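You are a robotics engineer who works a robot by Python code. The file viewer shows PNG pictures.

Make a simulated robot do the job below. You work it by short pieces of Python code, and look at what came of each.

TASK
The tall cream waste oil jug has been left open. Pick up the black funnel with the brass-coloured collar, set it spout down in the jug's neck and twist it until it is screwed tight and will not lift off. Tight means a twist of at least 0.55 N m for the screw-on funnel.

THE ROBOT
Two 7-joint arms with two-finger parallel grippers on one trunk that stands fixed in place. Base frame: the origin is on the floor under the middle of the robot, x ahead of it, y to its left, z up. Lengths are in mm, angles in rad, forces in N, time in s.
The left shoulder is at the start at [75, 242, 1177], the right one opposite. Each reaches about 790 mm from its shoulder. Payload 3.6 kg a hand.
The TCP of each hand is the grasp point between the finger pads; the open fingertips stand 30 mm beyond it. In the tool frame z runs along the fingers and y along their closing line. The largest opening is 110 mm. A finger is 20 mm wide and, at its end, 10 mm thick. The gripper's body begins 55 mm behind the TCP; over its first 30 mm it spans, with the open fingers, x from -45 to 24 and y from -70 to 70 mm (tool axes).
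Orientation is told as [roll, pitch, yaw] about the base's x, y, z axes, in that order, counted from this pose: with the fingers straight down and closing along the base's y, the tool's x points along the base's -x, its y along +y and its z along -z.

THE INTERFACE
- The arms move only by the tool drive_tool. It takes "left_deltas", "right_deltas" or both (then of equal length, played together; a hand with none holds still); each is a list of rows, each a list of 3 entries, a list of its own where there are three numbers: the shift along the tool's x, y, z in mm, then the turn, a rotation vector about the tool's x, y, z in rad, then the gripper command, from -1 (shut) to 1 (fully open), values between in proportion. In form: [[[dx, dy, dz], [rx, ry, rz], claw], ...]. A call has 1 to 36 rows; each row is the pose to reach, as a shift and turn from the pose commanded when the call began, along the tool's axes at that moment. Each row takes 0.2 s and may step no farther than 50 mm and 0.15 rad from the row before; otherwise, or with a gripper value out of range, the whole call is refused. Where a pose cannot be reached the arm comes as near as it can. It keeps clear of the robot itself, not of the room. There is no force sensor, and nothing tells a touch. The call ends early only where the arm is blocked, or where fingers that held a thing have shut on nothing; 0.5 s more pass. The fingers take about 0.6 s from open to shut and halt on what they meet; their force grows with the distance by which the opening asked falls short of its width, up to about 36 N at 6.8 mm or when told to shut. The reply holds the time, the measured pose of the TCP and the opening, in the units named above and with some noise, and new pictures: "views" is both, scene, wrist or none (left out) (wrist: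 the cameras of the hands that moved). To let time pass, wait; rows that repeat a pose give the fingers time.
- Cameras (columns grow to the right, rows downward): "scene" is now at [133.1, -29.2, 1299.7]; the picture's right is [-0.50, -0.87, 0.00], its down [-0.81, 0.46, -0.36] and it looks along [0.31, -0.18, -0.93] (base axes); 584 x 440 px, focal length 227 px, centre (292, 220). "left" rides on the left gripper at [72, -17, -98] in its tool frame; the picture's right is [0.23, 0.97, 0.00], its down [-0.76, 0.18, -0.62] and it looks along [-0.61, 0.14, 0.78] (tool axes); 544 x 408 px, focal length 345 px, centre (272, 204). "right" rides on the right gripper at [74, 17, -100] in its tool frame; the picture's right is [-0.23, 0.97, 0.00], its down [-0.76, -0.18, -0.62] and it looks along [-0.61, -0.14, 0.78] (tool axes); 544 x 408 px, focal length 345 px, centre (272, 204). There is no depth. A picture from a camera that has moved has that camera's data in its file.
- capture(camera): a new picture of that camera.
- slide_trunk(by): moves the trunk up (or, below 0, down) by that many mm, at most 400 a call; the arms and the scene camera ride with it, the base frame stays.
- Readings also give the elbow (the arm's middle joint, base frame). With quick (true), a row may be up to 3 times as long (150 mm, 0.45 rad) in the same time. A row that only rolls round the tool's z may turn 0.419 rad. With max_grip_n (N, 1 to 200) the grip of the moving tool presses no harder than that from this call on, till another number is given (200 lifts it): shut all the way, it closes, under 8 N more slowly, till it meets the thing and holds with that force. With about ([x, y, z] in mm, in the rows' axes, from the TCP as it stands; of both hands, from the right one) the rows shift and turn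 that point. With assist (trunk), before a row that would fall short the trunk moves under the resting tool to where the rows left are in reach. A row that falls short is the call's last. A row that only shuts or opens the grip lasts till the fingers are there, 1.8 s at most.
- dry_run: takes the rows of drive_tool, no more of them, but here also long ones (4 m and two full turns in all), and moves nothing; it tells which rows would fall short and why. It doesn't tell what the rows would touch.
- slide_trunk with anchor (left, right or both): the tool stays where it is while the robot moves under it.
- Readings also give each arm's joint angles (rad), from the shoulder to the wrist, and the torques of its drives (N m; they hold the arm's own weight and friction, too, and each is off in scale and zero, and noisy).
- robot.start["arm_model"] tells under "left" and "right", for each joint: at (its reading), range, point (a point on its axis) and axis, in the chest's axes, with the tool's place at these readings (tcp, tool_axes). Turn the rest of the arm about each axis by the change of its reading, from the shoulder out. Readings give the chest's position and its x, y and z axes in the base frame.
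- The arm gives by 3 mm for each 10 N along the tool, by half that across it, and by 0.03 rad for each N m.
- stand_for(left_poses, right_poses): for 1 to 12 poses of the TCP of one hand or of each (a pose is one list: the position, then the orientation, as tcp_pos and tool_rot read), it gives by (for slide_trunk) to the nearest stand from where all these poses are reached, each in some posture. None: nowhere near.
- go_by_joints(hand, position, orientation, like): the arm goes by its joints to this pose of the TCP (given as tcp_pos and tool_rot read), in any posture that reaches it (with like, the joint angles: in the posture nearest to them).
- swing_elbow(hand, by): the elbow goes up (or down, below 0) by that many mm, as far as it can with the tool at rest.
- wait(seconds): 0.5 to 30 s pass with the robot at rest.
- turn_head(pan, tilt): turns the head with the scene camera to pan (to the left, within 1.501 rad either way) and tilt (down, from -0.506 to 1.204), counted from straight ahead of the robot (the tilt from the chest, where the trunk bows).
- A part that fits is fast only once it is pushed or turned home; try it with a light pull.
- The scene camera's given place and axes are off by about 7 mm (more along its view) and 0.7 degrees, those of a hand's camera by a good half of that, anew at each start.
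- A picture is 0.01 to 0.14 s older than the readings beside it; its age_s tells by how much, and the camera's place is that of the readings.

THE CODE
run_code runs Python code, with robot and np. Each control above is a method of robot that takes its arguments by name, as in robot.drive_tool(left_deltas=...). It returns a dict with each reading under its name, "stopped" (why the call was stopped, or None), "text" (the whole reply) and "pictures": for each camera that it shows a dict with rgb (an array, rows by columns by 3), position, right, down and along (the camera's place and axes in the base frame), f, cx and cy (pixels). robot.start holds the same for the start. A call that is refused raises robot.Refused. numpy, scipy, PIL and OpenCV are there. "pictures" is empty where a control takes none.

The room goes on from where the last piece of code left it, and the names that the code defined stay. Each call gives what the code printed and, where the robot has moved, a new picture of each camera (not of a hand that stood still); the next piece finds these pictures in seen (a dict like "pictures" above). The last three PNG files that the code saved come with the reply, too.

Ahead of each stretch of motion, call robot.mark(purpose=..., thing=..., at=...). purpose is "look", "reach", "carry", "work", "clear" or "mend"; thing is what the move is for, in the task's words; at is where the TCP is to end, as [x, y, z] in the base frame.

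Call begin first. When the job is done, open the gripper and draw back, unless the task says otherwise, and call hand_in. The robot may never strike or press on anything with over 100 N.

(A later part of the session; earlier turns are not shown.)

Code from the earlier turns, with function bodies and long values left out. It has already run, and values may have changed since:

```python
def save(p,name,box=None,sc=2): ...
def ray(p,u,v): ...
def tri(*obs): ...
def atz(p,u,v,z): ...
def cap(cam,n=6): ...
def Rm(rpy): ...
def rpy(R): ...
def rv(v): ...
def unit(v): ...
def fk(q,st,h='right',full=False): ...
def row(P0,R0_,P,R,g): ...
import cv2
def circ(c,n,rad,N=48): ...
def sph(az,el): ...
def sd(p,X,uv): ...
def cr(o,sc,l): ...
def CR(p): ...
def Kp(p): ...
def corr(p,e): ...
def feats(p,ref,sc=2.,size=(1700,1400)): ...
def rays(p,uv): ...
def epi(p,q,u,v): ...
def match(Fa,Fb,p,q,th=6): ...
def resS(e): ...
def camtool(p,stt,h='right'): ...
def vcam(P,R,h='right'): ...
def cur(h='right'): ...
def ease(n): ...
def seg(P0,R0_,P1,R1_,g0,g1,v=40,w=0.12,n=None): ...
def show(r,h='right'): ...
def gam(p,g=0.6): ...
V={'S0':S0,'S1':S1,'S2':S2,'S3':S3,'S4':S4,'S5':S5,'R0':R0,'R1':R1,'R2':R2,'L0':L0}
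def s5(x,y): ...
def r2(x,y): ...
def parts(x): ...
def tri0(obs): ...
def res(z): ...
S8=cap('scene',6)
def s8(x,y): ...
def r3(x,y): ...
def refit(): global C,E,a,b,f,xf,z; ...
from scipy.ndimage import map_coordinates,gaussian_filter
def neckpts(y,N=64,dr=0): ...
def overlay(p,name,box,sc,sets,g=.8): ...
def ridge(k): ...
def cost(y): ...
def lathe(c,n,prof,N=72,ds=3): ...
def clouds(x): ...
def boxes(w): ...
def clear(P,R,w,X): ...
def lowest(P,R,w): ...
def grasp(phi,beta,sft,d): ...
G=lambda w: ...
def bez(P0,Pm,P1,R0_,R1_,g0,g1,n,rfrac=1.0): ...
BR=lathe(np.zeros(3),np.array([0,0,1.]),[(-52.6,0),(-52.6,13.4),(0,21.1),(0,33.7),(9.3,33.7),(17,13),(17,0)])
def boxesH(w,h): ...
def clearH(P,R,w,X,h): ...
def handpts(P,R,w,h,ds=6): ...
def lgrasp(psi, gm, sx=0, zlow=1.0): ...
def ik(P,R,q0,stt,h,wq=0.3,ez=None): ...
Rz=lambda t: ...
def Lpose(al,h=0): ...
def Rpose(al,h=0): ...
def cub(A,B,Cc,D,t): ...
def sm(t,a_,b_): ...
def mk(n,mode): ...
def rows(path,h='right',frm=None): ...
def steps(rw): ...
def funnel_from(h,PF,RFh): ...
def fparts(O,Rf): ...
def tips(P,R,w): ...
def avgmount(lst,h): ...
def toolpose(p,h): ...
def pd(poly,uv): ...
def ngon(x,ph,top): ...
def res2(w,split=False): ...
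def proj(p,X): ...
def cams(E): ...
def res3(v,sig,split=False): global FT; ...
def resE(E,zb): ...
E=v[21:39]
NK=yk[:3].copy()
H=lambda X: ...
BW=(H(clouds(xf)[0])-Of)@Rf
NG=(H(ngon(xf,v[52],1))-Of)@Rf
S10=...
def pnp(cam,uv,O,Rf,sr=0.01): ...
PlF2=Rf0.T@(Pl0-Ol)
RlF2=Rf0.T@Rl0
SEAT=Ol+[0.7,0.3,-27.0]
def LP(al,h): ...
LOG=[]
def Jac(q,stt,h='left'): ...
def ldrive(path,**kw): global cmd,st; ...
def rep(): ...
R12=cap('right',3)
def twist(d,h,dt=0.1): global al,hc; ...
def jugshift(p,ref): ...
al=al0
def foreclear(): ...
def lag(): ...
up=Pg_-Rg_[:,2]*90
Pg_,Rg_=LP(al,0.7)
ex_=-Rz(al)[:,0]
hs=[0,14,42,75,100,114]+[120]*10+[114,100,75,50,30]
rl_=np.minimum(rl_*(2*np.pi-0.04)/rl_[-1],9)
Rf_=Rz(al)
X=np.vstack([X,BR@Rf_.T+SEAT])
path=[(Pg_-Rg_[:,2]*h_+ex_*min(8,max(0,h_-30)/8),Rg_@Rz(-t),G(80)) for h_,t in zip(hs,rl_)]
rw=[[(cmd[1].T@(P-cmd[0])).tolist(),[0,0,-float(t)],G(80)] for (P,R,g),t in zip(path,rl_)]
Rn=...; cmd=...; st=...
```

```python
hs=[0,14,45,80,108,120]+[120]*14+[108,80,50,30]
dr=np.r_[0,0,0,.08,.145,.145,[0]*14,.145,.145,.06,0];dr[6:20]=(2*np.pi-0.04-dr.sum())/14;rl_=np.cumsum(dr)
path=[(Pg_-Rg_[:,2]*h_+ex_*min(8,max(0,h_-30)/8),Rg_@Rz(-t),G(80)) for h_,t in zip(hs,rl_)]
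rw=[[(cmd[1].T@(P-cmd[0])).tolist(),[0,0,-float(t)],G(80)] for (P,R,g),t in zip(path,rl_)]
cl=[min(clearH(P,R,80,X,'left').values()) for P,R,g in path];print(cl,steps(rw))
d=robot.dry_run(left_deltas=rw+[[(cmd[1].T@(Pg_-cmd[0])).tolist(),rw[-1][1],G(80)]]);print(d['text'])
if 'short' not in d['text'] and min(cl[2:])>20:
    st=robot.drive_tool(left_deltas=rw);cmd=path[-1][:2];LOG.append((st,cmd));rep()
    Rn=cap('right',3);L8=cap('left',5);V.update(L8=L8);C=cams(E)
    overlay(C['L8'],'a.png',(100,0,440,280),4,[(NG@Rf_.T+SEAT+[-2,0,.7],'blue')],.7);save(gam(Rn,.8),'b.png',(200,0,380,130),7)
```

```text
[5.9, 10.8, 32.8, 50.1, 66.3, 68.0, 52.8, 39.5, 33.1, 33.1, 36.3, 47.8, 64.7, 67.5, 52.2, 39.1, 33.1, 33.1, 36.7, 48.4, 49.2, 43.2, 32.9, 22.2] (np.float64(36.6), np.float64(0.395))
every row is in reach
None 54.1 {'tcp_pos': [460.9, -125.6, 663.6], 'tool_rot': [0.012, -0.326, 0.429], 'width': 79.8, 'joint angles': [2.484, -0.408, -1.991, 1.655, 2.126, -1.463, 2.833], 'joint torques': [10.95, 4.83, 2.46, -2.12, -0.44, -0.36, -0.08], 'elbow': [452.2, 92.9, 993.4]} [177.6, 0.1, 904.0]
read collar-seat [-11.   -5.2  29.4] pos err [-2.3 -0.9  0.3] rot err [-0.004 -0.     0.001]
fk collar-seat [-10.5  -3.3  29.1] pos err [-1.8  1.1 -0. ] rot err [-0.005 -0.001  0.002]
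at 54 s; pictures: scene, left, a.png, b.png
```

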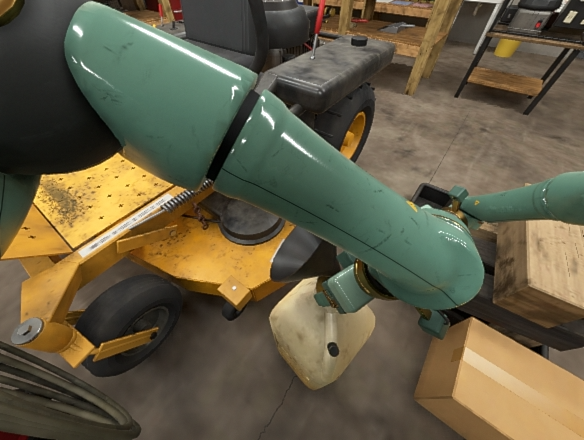

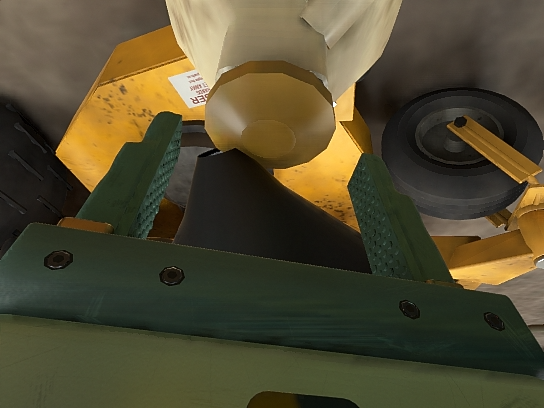

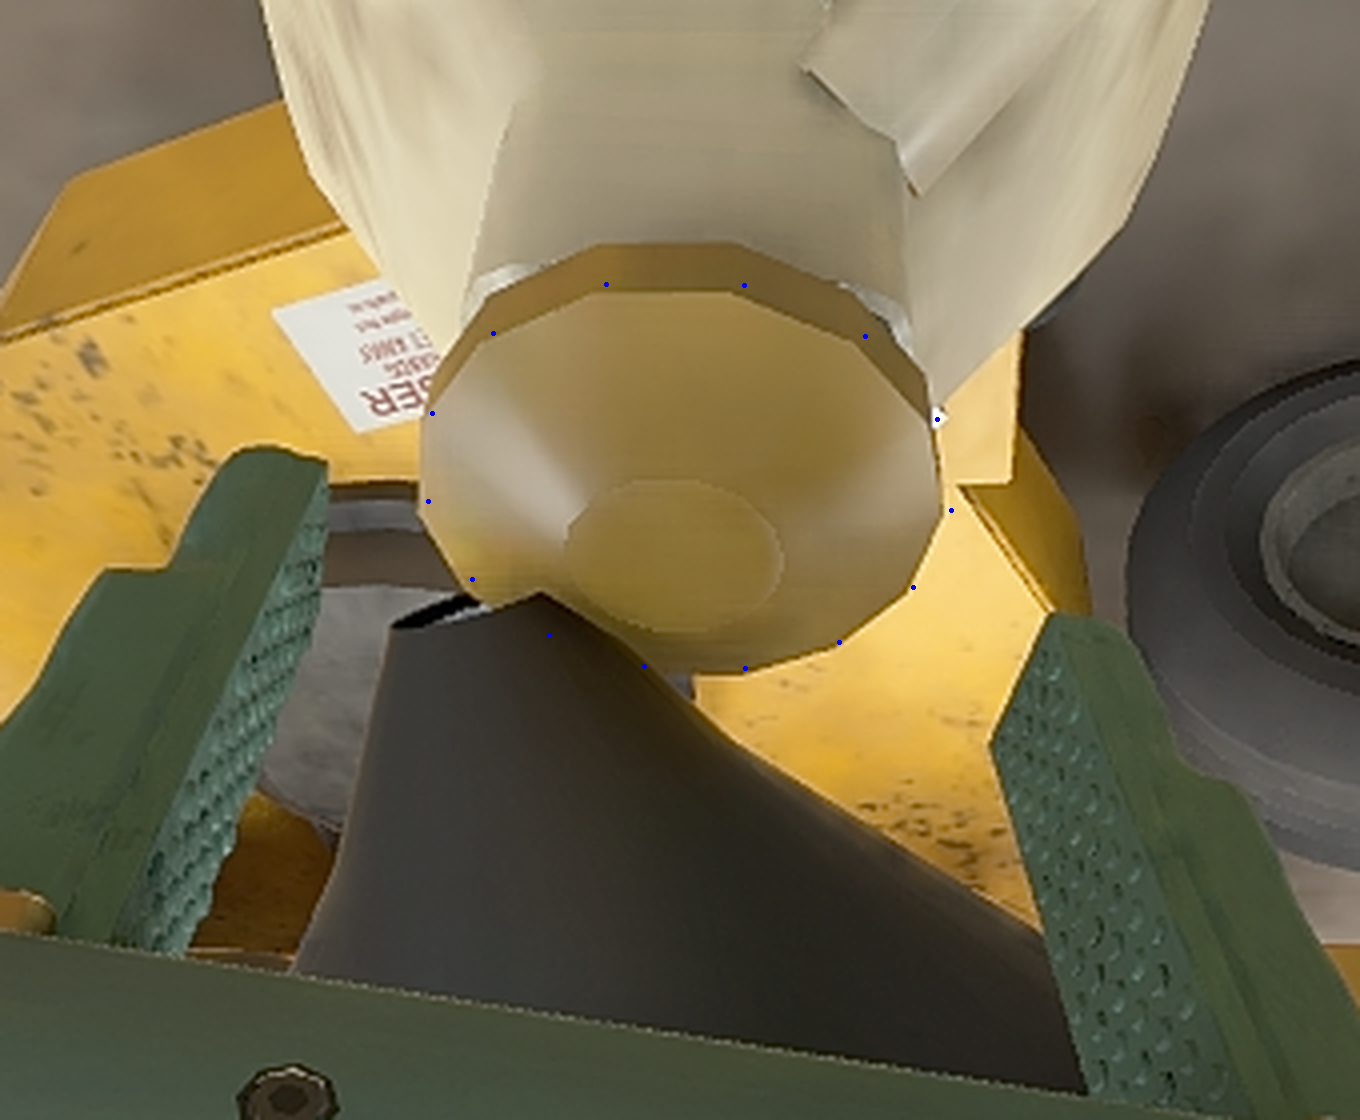

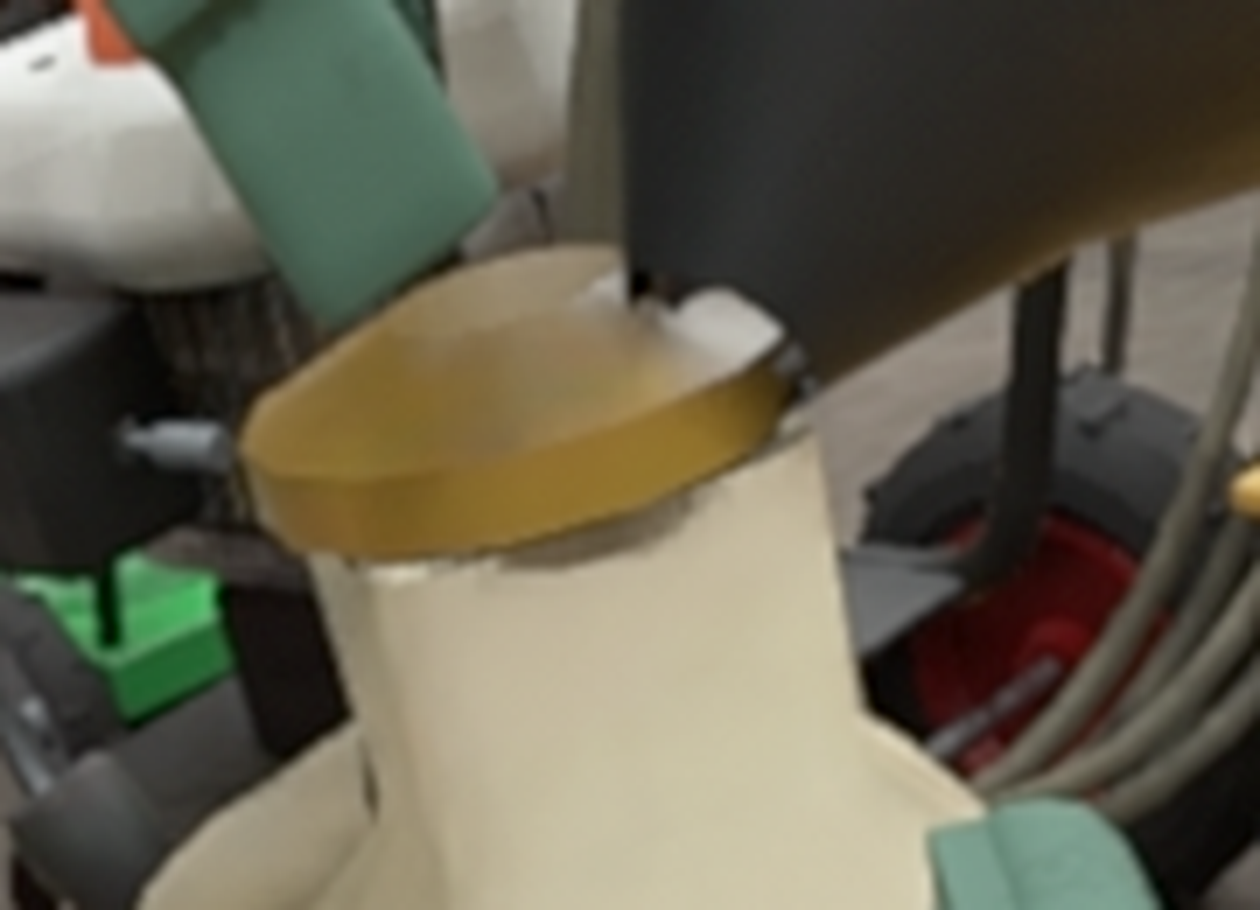

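```python
Pr_,Rr_=cur('right')
print('bowl to right hand',[(A,min(clearH(Pr_,Rr_,52,BW@Rz(np.radians(A)).T+NK,'right').values())) for A in range(30,-150,-15)])
hc=1.2;Pg_,Rg_=LP(al,hc)
ldrive(seg(*cmd,Pg_,Rg_,G(80),G(80),n=4)+[(Pg_,Rg_,-1)])
Rn=cap('right',3);Ln=cap('left',3)
save(gam(Ln,.7),'a.png',(100,0,440,280),4);save(gam(Rn,.8),'b.png',(200,0,380,130),7)
print(robot.dry_run(left_deltas=rows([(*LP(al-0.15*i,0),-1) for i in range(1,30)],frm=cmd))['text'])
```

```text
bowl to right hand [(30, 132.8), (15, 116.3), (0, 93.0), (-15, 64.7), (-30, 34.4), (-45, 16.6), (-60, 19.0), (-75, 19.6), (-90, 28.6), (-105, 37.1), (-120, 44.8), (-135, 54.2)]
None 56.2 {'tcp_pos': [471.5, -121.1, 635.2], 'tool_rot': [0.004, -0.327, 0.476], 'width': 64.8, 'joint angles': [2.403, -0.415, -2.049, 1.62, 2.058, -1.438, 2.866], 'joint torques': [11.7, 4.51, 2.04, -1.71, -0.59, -0.26, -0.06], 'elbow': [457.5, 94.4, 970.0]} [176.8, -0.1, 905.6]
read collar-seat [-0.4 -0.6  1. ] pos err [-0.4 -0.6 -0.2] rot err [0.001 0.001 0.007]
fk collar-seat [-2.5 -0.3  1.2] pos err [-2.5 -0.3  0. ] rot err [-0.002  0.003  0.007]
every row is in reach
at 56 s; pictures: scene, left, a.png, b.png
```

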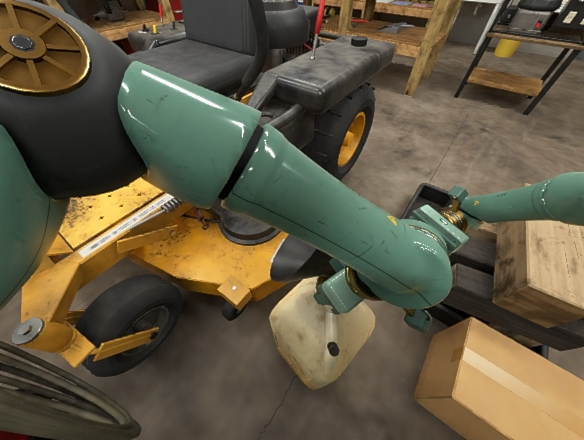

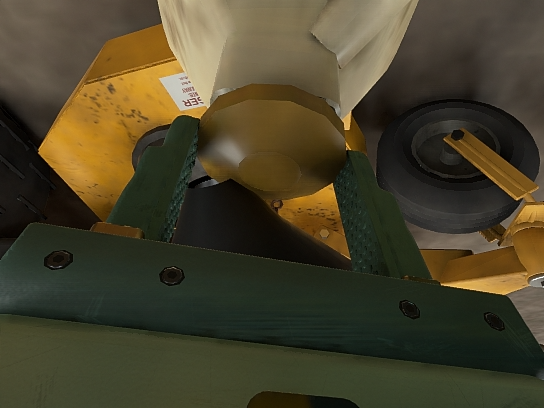

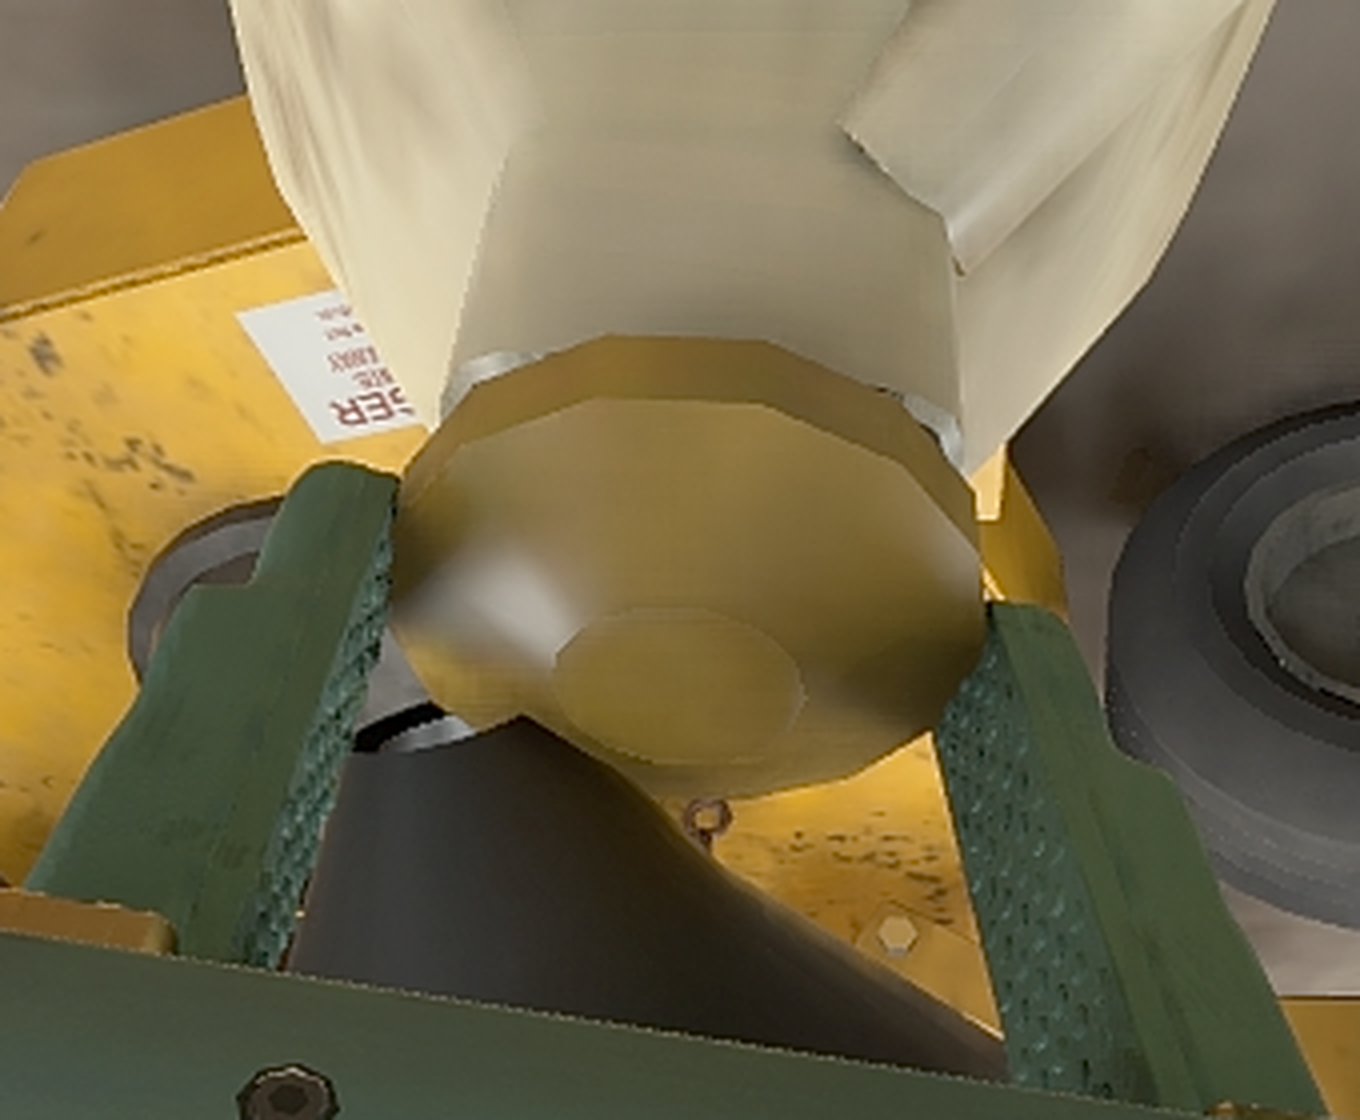

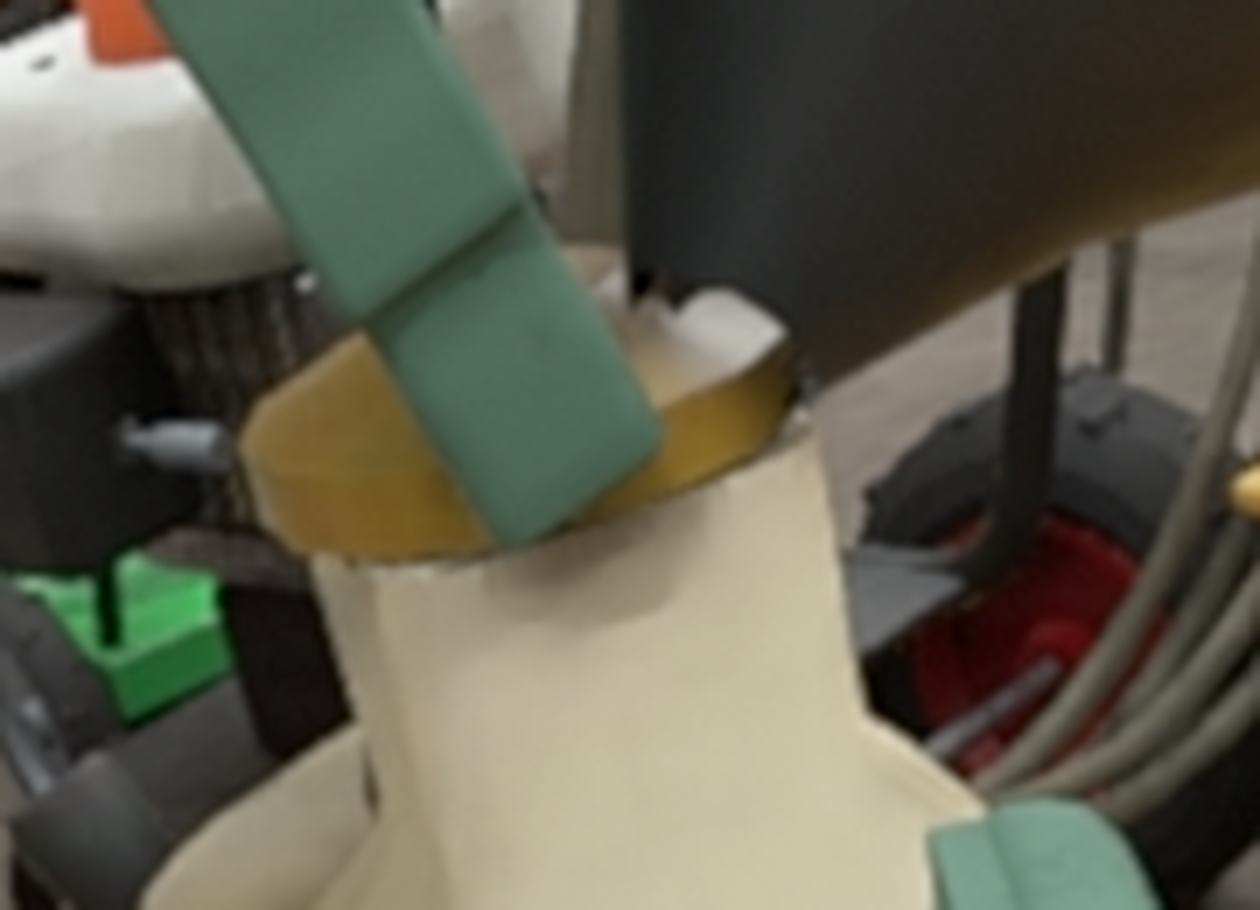

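```python
robot.mark(purpose='work',thing="twist the black funnel tight in the jug's neck",at=LP(al-1.5,0)[0].round().tolist())
for i in range(6):
    twist(0.22,-0.3,0.125);Rn=cap('right',2);js=jugshift(Rn,R12);print('jug',js,'lag',round(lag(),4))
    if st['stopped'] or abs(st['left_joint torques'][6])>0.3 or lag()>0.016 or abs(js[0])>1.5:break
Ln=cap('left',3)
save(gam(Ln,.7),'a.png',(100,0,440,280),4);save(gam(Rn,.8),'b.png',None,2)
```

```text
None 57.1 {'tcp_pos': [468.7, -118.3, 634.2], 'tool_rot': [0.002, -0.326, 0.255], 'width': 64.8, 'joint angles': [2.382, -0.365, -2.03, 1.696, 1.939, -1.415, 2.712], 'joint torques': [10.08, 2.3, 1.94, -0.85, -0.15, 0.0, -0.11], 'elbow': [466.4, 104.5, 966.0]} [176.8, -0.4, 905.6]
read collar-seat [-2.4  0.4  0. ] pos err [-2.4  0.4  0.3] rot err [-0.001  0.001  0.006]
fk collar-seat [-1.8 -0.1  1.1] pos err [-1.8 -0.1  1.4] rot err [-0.002  0.001  0.005]
turned deg 181.6
jug [-0.01, -0.26, -0.37] lag 0.0056
None 57.8 {'tcp_pos': [470.2, -116.3, 634.9], 'tool_rot': [0.001, -0.326, 0.035], 'width': 64.8, 'joint angles': [2.356, -0.311, -2.012, 1.765, 1.831, -1.391, 2.541], 'joint torques': [11.78, 2.56, 2.61, -0.69, -0.04, -0.2, -0.1], 'elbow': [475.5, 123.2, 964.7]} [177.1, -0.3, 905.5]
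read collar-seat [-0.5  0.4  0.7] pos err [-0.5  0.4  1. ] rot err [-0.001  0.002  0.005]
fk collar-seat [-2.4  0.   0.9] pos err [-2.4  0.   1.2] rot err [-0.001  0.001  0.004]
turned deg 194.2
jug [-0.1, -0.16, -0.57] lag 0.0046
None 58.6 {'tcp_pos': [469.2, -114.9, 634.7], 'tool_rot': [0.004, -0.327, -0.187], 'width': 64.8, 'joint angles': [2.325, -0.251, -1.995, 1.82, 1.735, -1.36, 2.344], 'joint torques': [11.68, 2.13, 2.22, 0.0, -0.08, -0.35, -0.03], 'elbow': [486.2, 139.1, 953.0]} [176.9, -0.4, 905.6]
read collar-seat [-1.6 -0.   0.5] pos err [-1.6 -0.   0.8] rot err [0.002 0.    0.004]
fk collar-seat [-1.7 -0.5  1.5] pos err [-1.7 -0.5  1.8] rot err [-0.002  0.     0.004]
turned deg 206.8
jug [-0.0, -0.0, -0.3] lag 0.0044
None 59.4 {'tcp_pos': [470.2, -113.7, 634.2], 'tool_rot': [0.002, -0.326, -0.407], 'width': 64.8, 'joint angles': [2.288, -0.19, -1.977, 1.864, 1.656, -1.323, 2.121], 'joint torques': [12.93, 1.61, 2.2, -0.04, -0.27, -0.47, -0.11], 'elbow': [490.7, 155.2, 945.3]} [177.0, -0.2, 905.6]
read collar-seat [-1.1 -0.8  0. ] pos err [-1.1 -0.8  0.3] rot err [0.    0.002 0.004]
fk collar-seat [-2.6 -1.1  1.1] pos err [-2.6 -1.1  1.4] rot err [-0.002  0.002  0.002]
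turned deg 219.4
jug [-0.19, 0.62, -0.66] lag 0.0028
None 60.1 {'tcp_pos': [470.2, -112.2, 633.5], 'tool_rot': [0.0, -0.327, -0.628], 'width': 64.8, 'joint angles': [2.253, -0.124, -1.962, 1.899, 1.597, -1.276, 1.871], 'joint torques': [12.02, 1.11, 2.83, 0.27, -0.49, 0.11, 0.06], 'elbow': [494.7, 175.1, 939.1]} [176.9, -0.2, 905.6]
read collar-seat [-2.  -1.1 -0.7] pos err [-2.  -1.1 -0.4] rot err [-0.001  0.002  0.002]
fk collar-seat [-2.4  0.8  0.6] pos err [-2.4  0.8  0.9] rot err [-0.001  0.001  0.   ]
turned deg 232.0
jug [0.81, 1.52, -0.45] lag 0.0011
None 60.9 {'tcp_pos': [472.0, -110.0, 634.2], 'tool_rot': [0.0, -0.329, -0.846], 'width': 64.8, 'joint angles': [2.218, -0.068, -1.943, 1.911, 1.573, -1.225, 1.599], 'joint torques': [12.72, 1.61, 3.27, -0.27, -0.44, -0.01, -0.13], 'elbow': [502.1, 194.9, 924.3]} [176.9, -0.3, 905.6]
read collar-seat [-1.4 -0.4  0.1] pos err [-1.4 -0.4  0.4] rot err [-0.003  0.001  0.004]
fk collar-seat [-2.7  0.3  0.3] pos err [-2.7  0.3  0.6] rot err [-0.001  0.002  0.004]
turned deg 244.7
jug [0.97, 3.61, -0.53] lag 0.0042
at 61 s; pictures: scene, left, a.png, b.png
```

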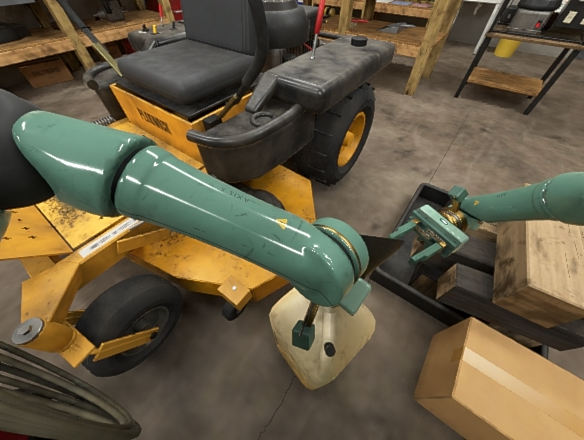

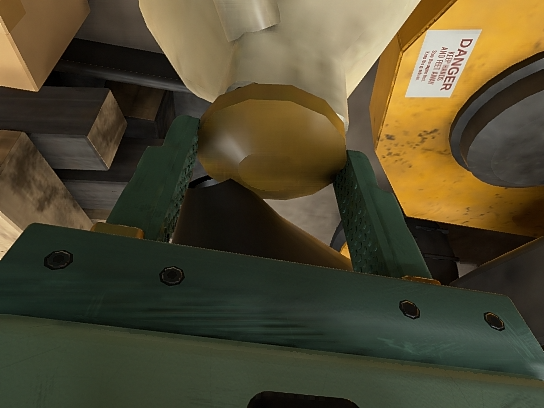

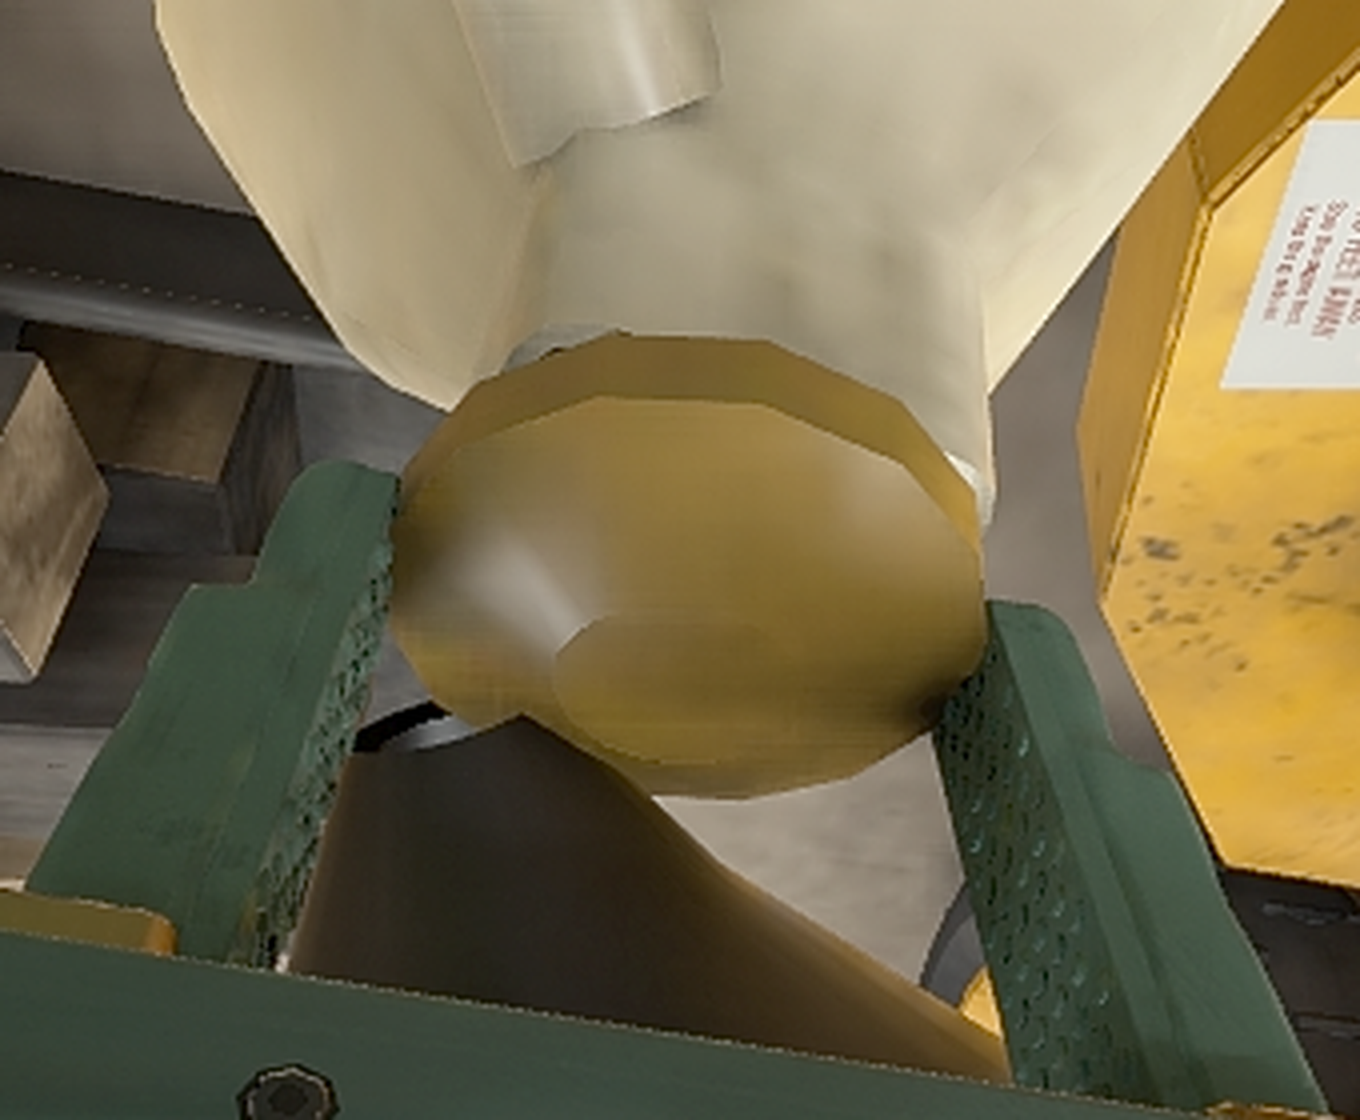

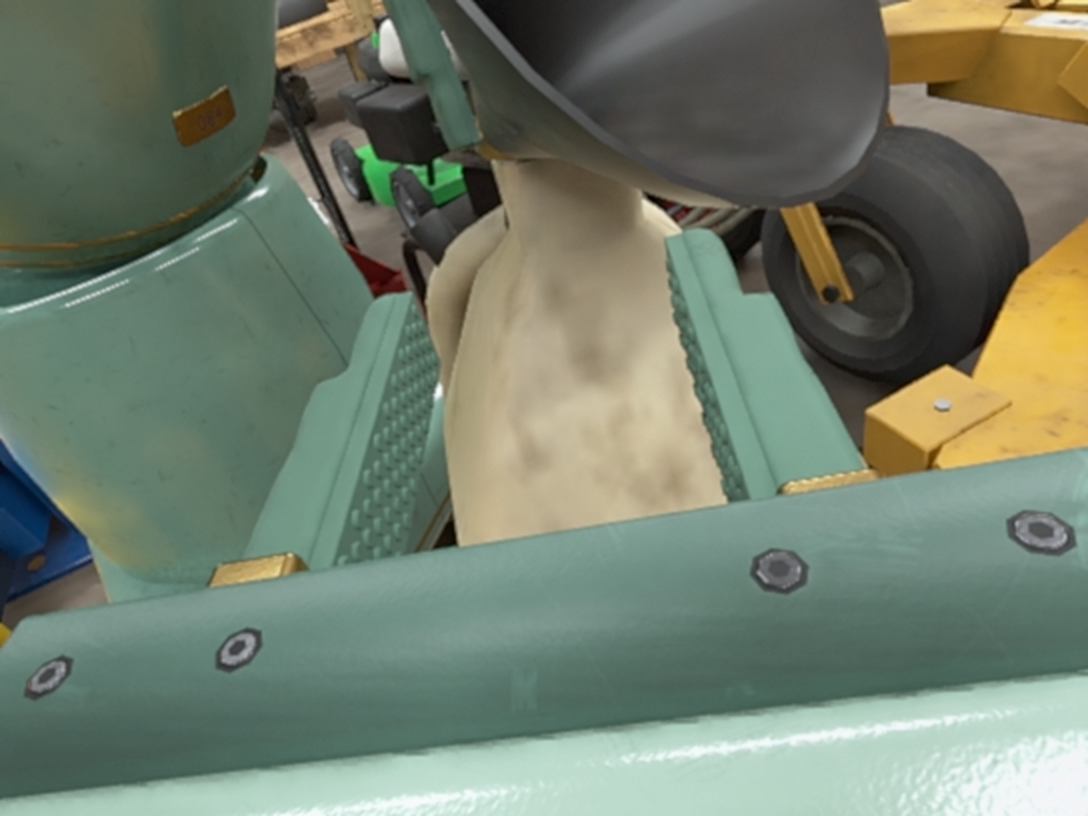

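```python
Sn=cap('scene',5);V['Sn']=Sn;C=cams(E)
def vent(p):
    g=gaussian_filter(p['rgb'].astype(float)[...,0],2.5)[335:372,305:355];j,i=np.unravel_index(g.argmin(),g.shape)
    G0=p['rgb'].astype(float)[335+j-10:335+j+11,305+i-8:305+i+9,0];m=G0<75;yy,xx=np.nonzero(m);return xx.mean()+305+i-8+.5,yy.mean()+335+j-10+.5
for k_ in('S8','S10','Sn'):
    uv=vent(V[k_]);P=atz(C[k_],*uv,532);print(k_,uv,P,np.degrees(np.arctan2(P[1]-NK[1],P[0]-NK[0])))
save(np.hstack([S8['rgb'][260:400,255:390],Sn['rgb'][260:400,255:390]]),'a.png',None,5)
save(np.hstack([R12['rgb'][60:290,190:380],Rn['rgb'][60:290,190:380]]),'b.png',None,4)
save(np.dstack([S10['rgb'][...,0],Sn['rgb'][...,0],Sn['rgb'][...,0]])[220:440,200:480],'c.png',None,5)
```

```text
S8 (np.float64(333.39166666666665), np.float64(349.7083333333333)) [ 385.6 -104.1  532. ] 172.31508417913147
S10 (np.float64(354.84310850439886), np.float64(346.15102639296185)) [ 385.7 -147.1  532. ] -161.46880325708037
Sn (np.float64(305.14646464646466), np.float64(339.0117845117845)) [411.4 -53.9 532. ] 136.42108977764613
at 61 s; pictures: a.png, b.png, c.png
```

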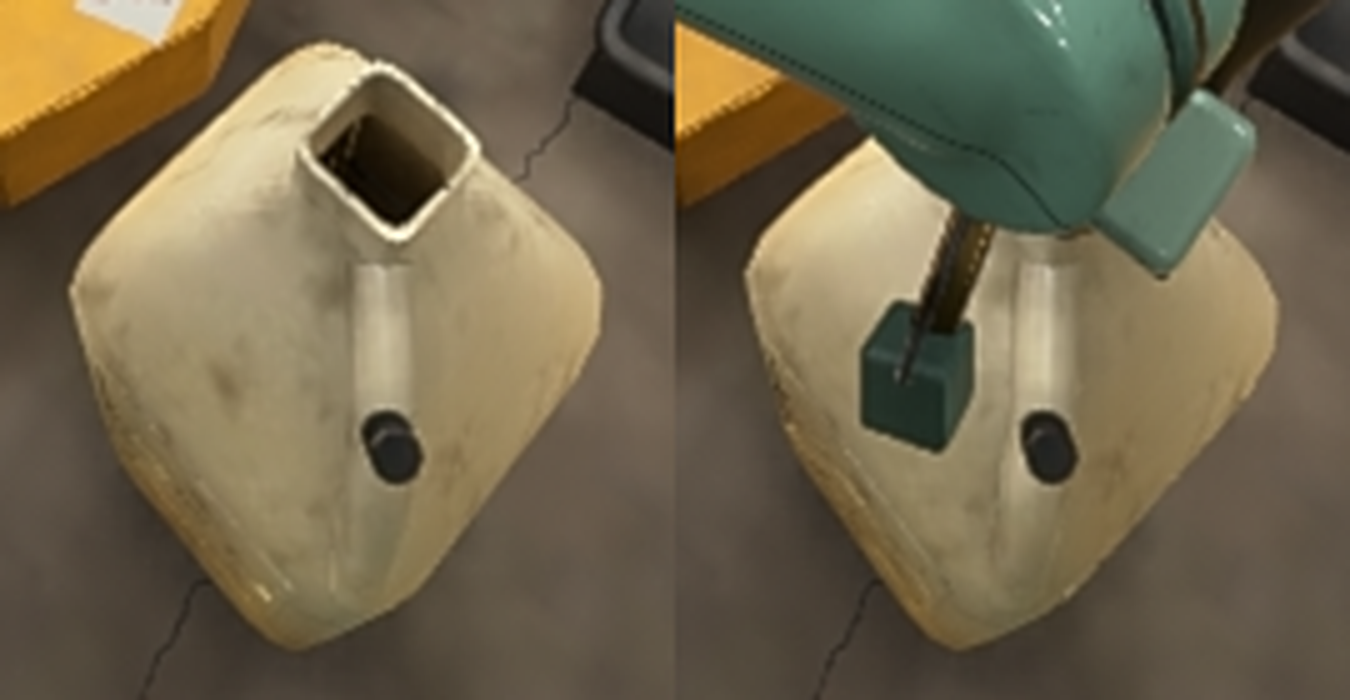

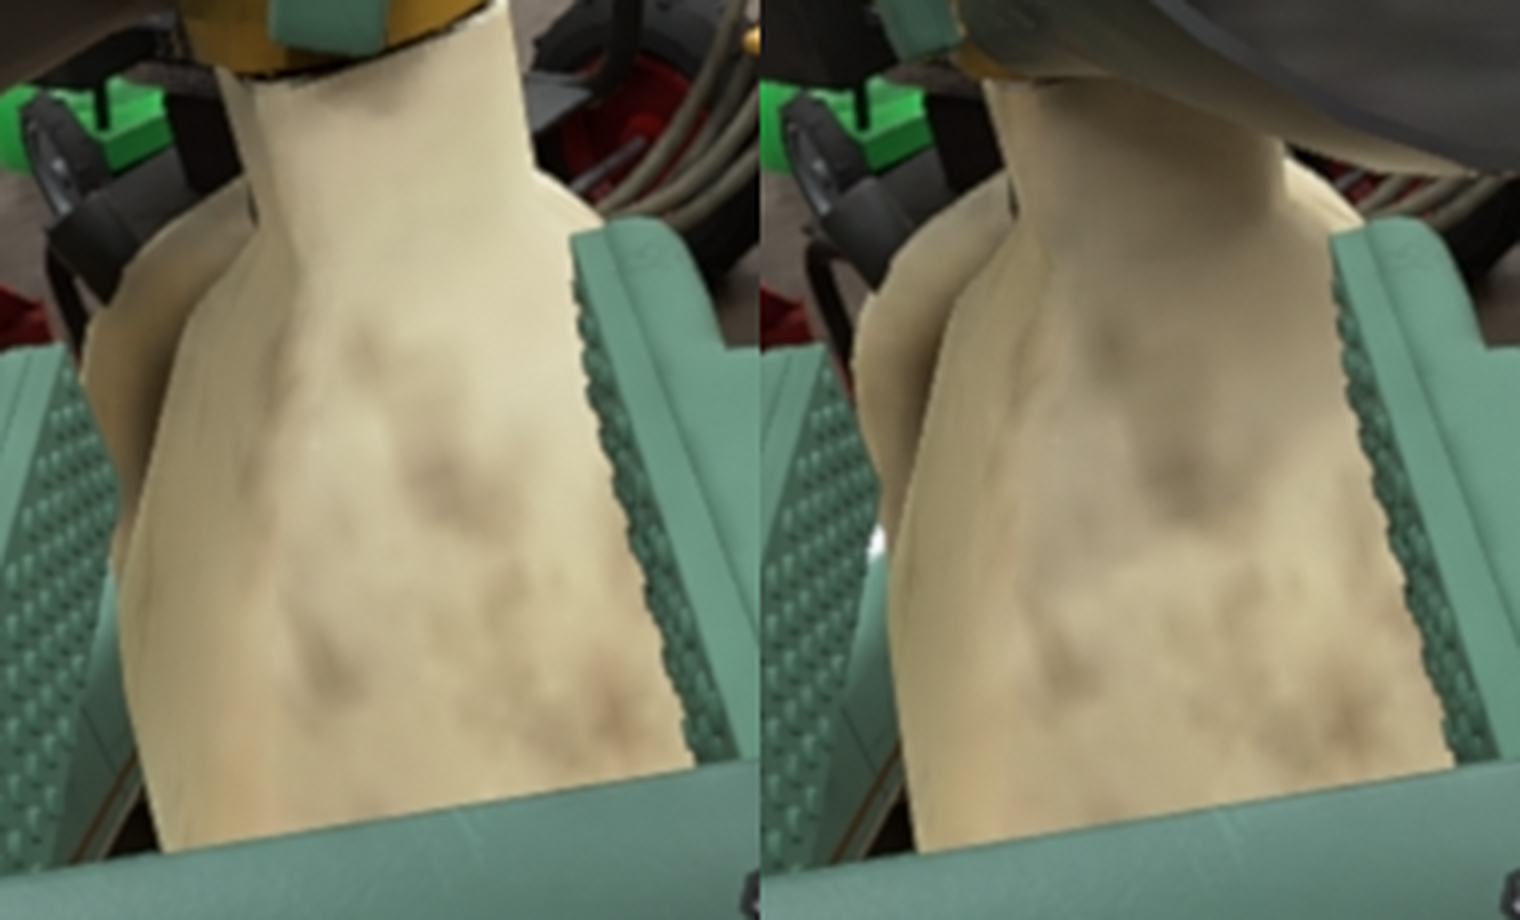

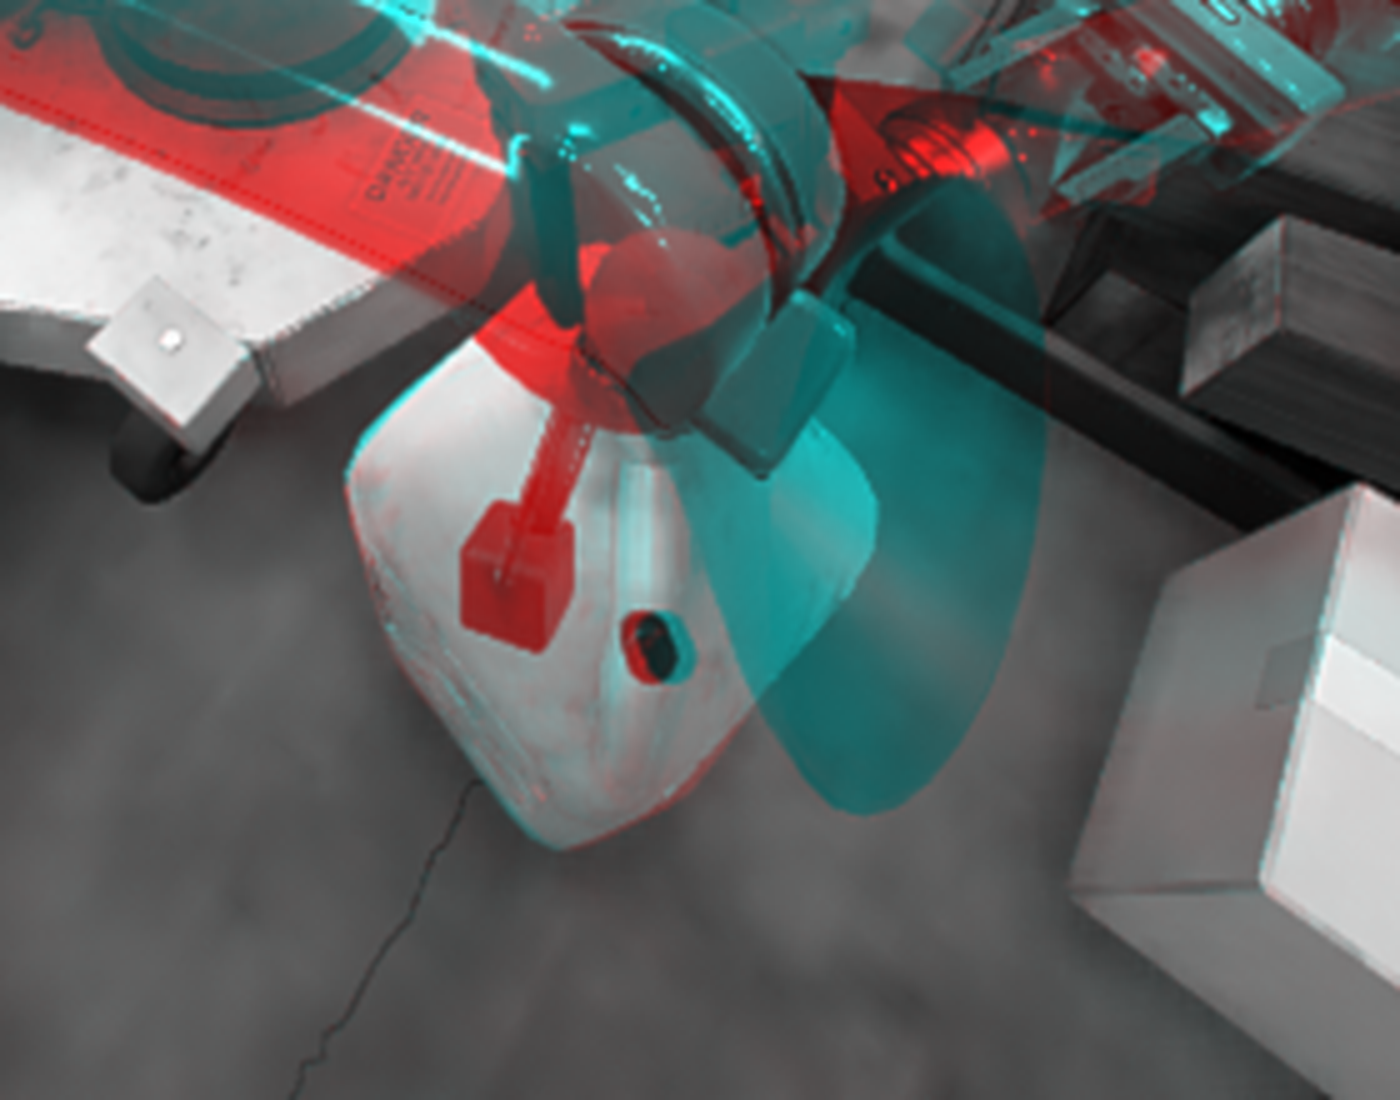

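```python
TV=S8['rgb'][340:360,325:342].astype(np.float32)
def jugyaw():
    p=cap('scene',2);M=cv2.matchTemplate(p['rgb'][325:375,295:355].astype(np.float32),TV,cv2.TM_CCOEFF_NORMED);j,i=np.unravel_index(M.argmax(),M.shape)
    di=0 if i in(0,M.shape[1]-1) else 0.5*(M[j,i-1]-M[j,i+1])/(M[j,i-1]-2*M[j,i]+M[j,i+1])
    P=atz(C['S8'],333.4+295+i+di-325,349.7+325+j-340,532);return round(float(np.degrees(np.arctan2(P[1]-NK[1],P[0]-NK[0]))%360-172.3),1),round(float(M.max()),2)
y_prev=jugyaw();print(y_prev)
for i in range(5):
    twist(0.17,-3.0,0.09);Rn=cap('right',2);y_=jugyaw();print('jug yaw',y_,'lag',round(lag(),4))
    if st['stopped'] or abs(st['left_joint torques'][6])>0.3 or lag()>0.016 or abs(y_[0]-y_prev[0])>1.2:break
Ln=cap('left',3)
save(gam(Ln,.7),'a.png',(100,0,440,280),4);save(gam(Rn,.8),'b.png',None,2)
```

```text
(-4.3, 0.93)
None 61.7 {'tcp_pos': [473.8, -108.0, 632.9], 'tool_rot': [0.001, -0.328, -1.007], 'width': 64.8, 'joint angles': [2.194, -0.03, -1.929, 1.908, 1.578, -1.187, 1.379], 'joint torques': [12.34, 0.57, 1.77, 0.51, -0.54, -0.25, -0.23], 'elbow': [502.8, 206.0, 922.1]} [176.5, -0.1, 905.7]
read collar-seat [-0.7  0.7 -1.3] pos err [-0.7  0.7  1.7] rot err [-0.001  0.001  0.013]
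fk collar-seat [-2.1  0.8  0.2] pos err [-2.1  0.8  3.2] rot err [-0.001  0.002  0.014]
turned deg 254.4
jug yaw (-4.9, 0.93) lag 0.0138
None 62.5 {'tcp_pos': [474.7, -109.1, 634.5], 'tool_rot': [0.002, -0.331, -1.174], 'width': 64.8, 'joint angles': [2.169, 0.003, -1.911, 1.897, 1.6, -1.152, 1.143], 'joint torques': [11.4, 1.0, 2.02, 1.15, -0.36, 0.08, -0.27], 'elbow': [505.8, 214.3, 914.8]} [176.7, -0.1, 905.6]
read collar-seat [-1.  -1.2  0.4] pos err [-1.  -1.2  3.4] rot err [-0.003 -0.001  0.017]
fk collar-seat [-1.8 -0.2  0.3] pos err [-1.8 -0.2  3.3] rot err [-0.004  0.001  0.017]
turned deg 264.1
jug yaw (-7.0, 0.91) lag 0.017
at 62 s; pictures: scene, left, a.png, b.png
```

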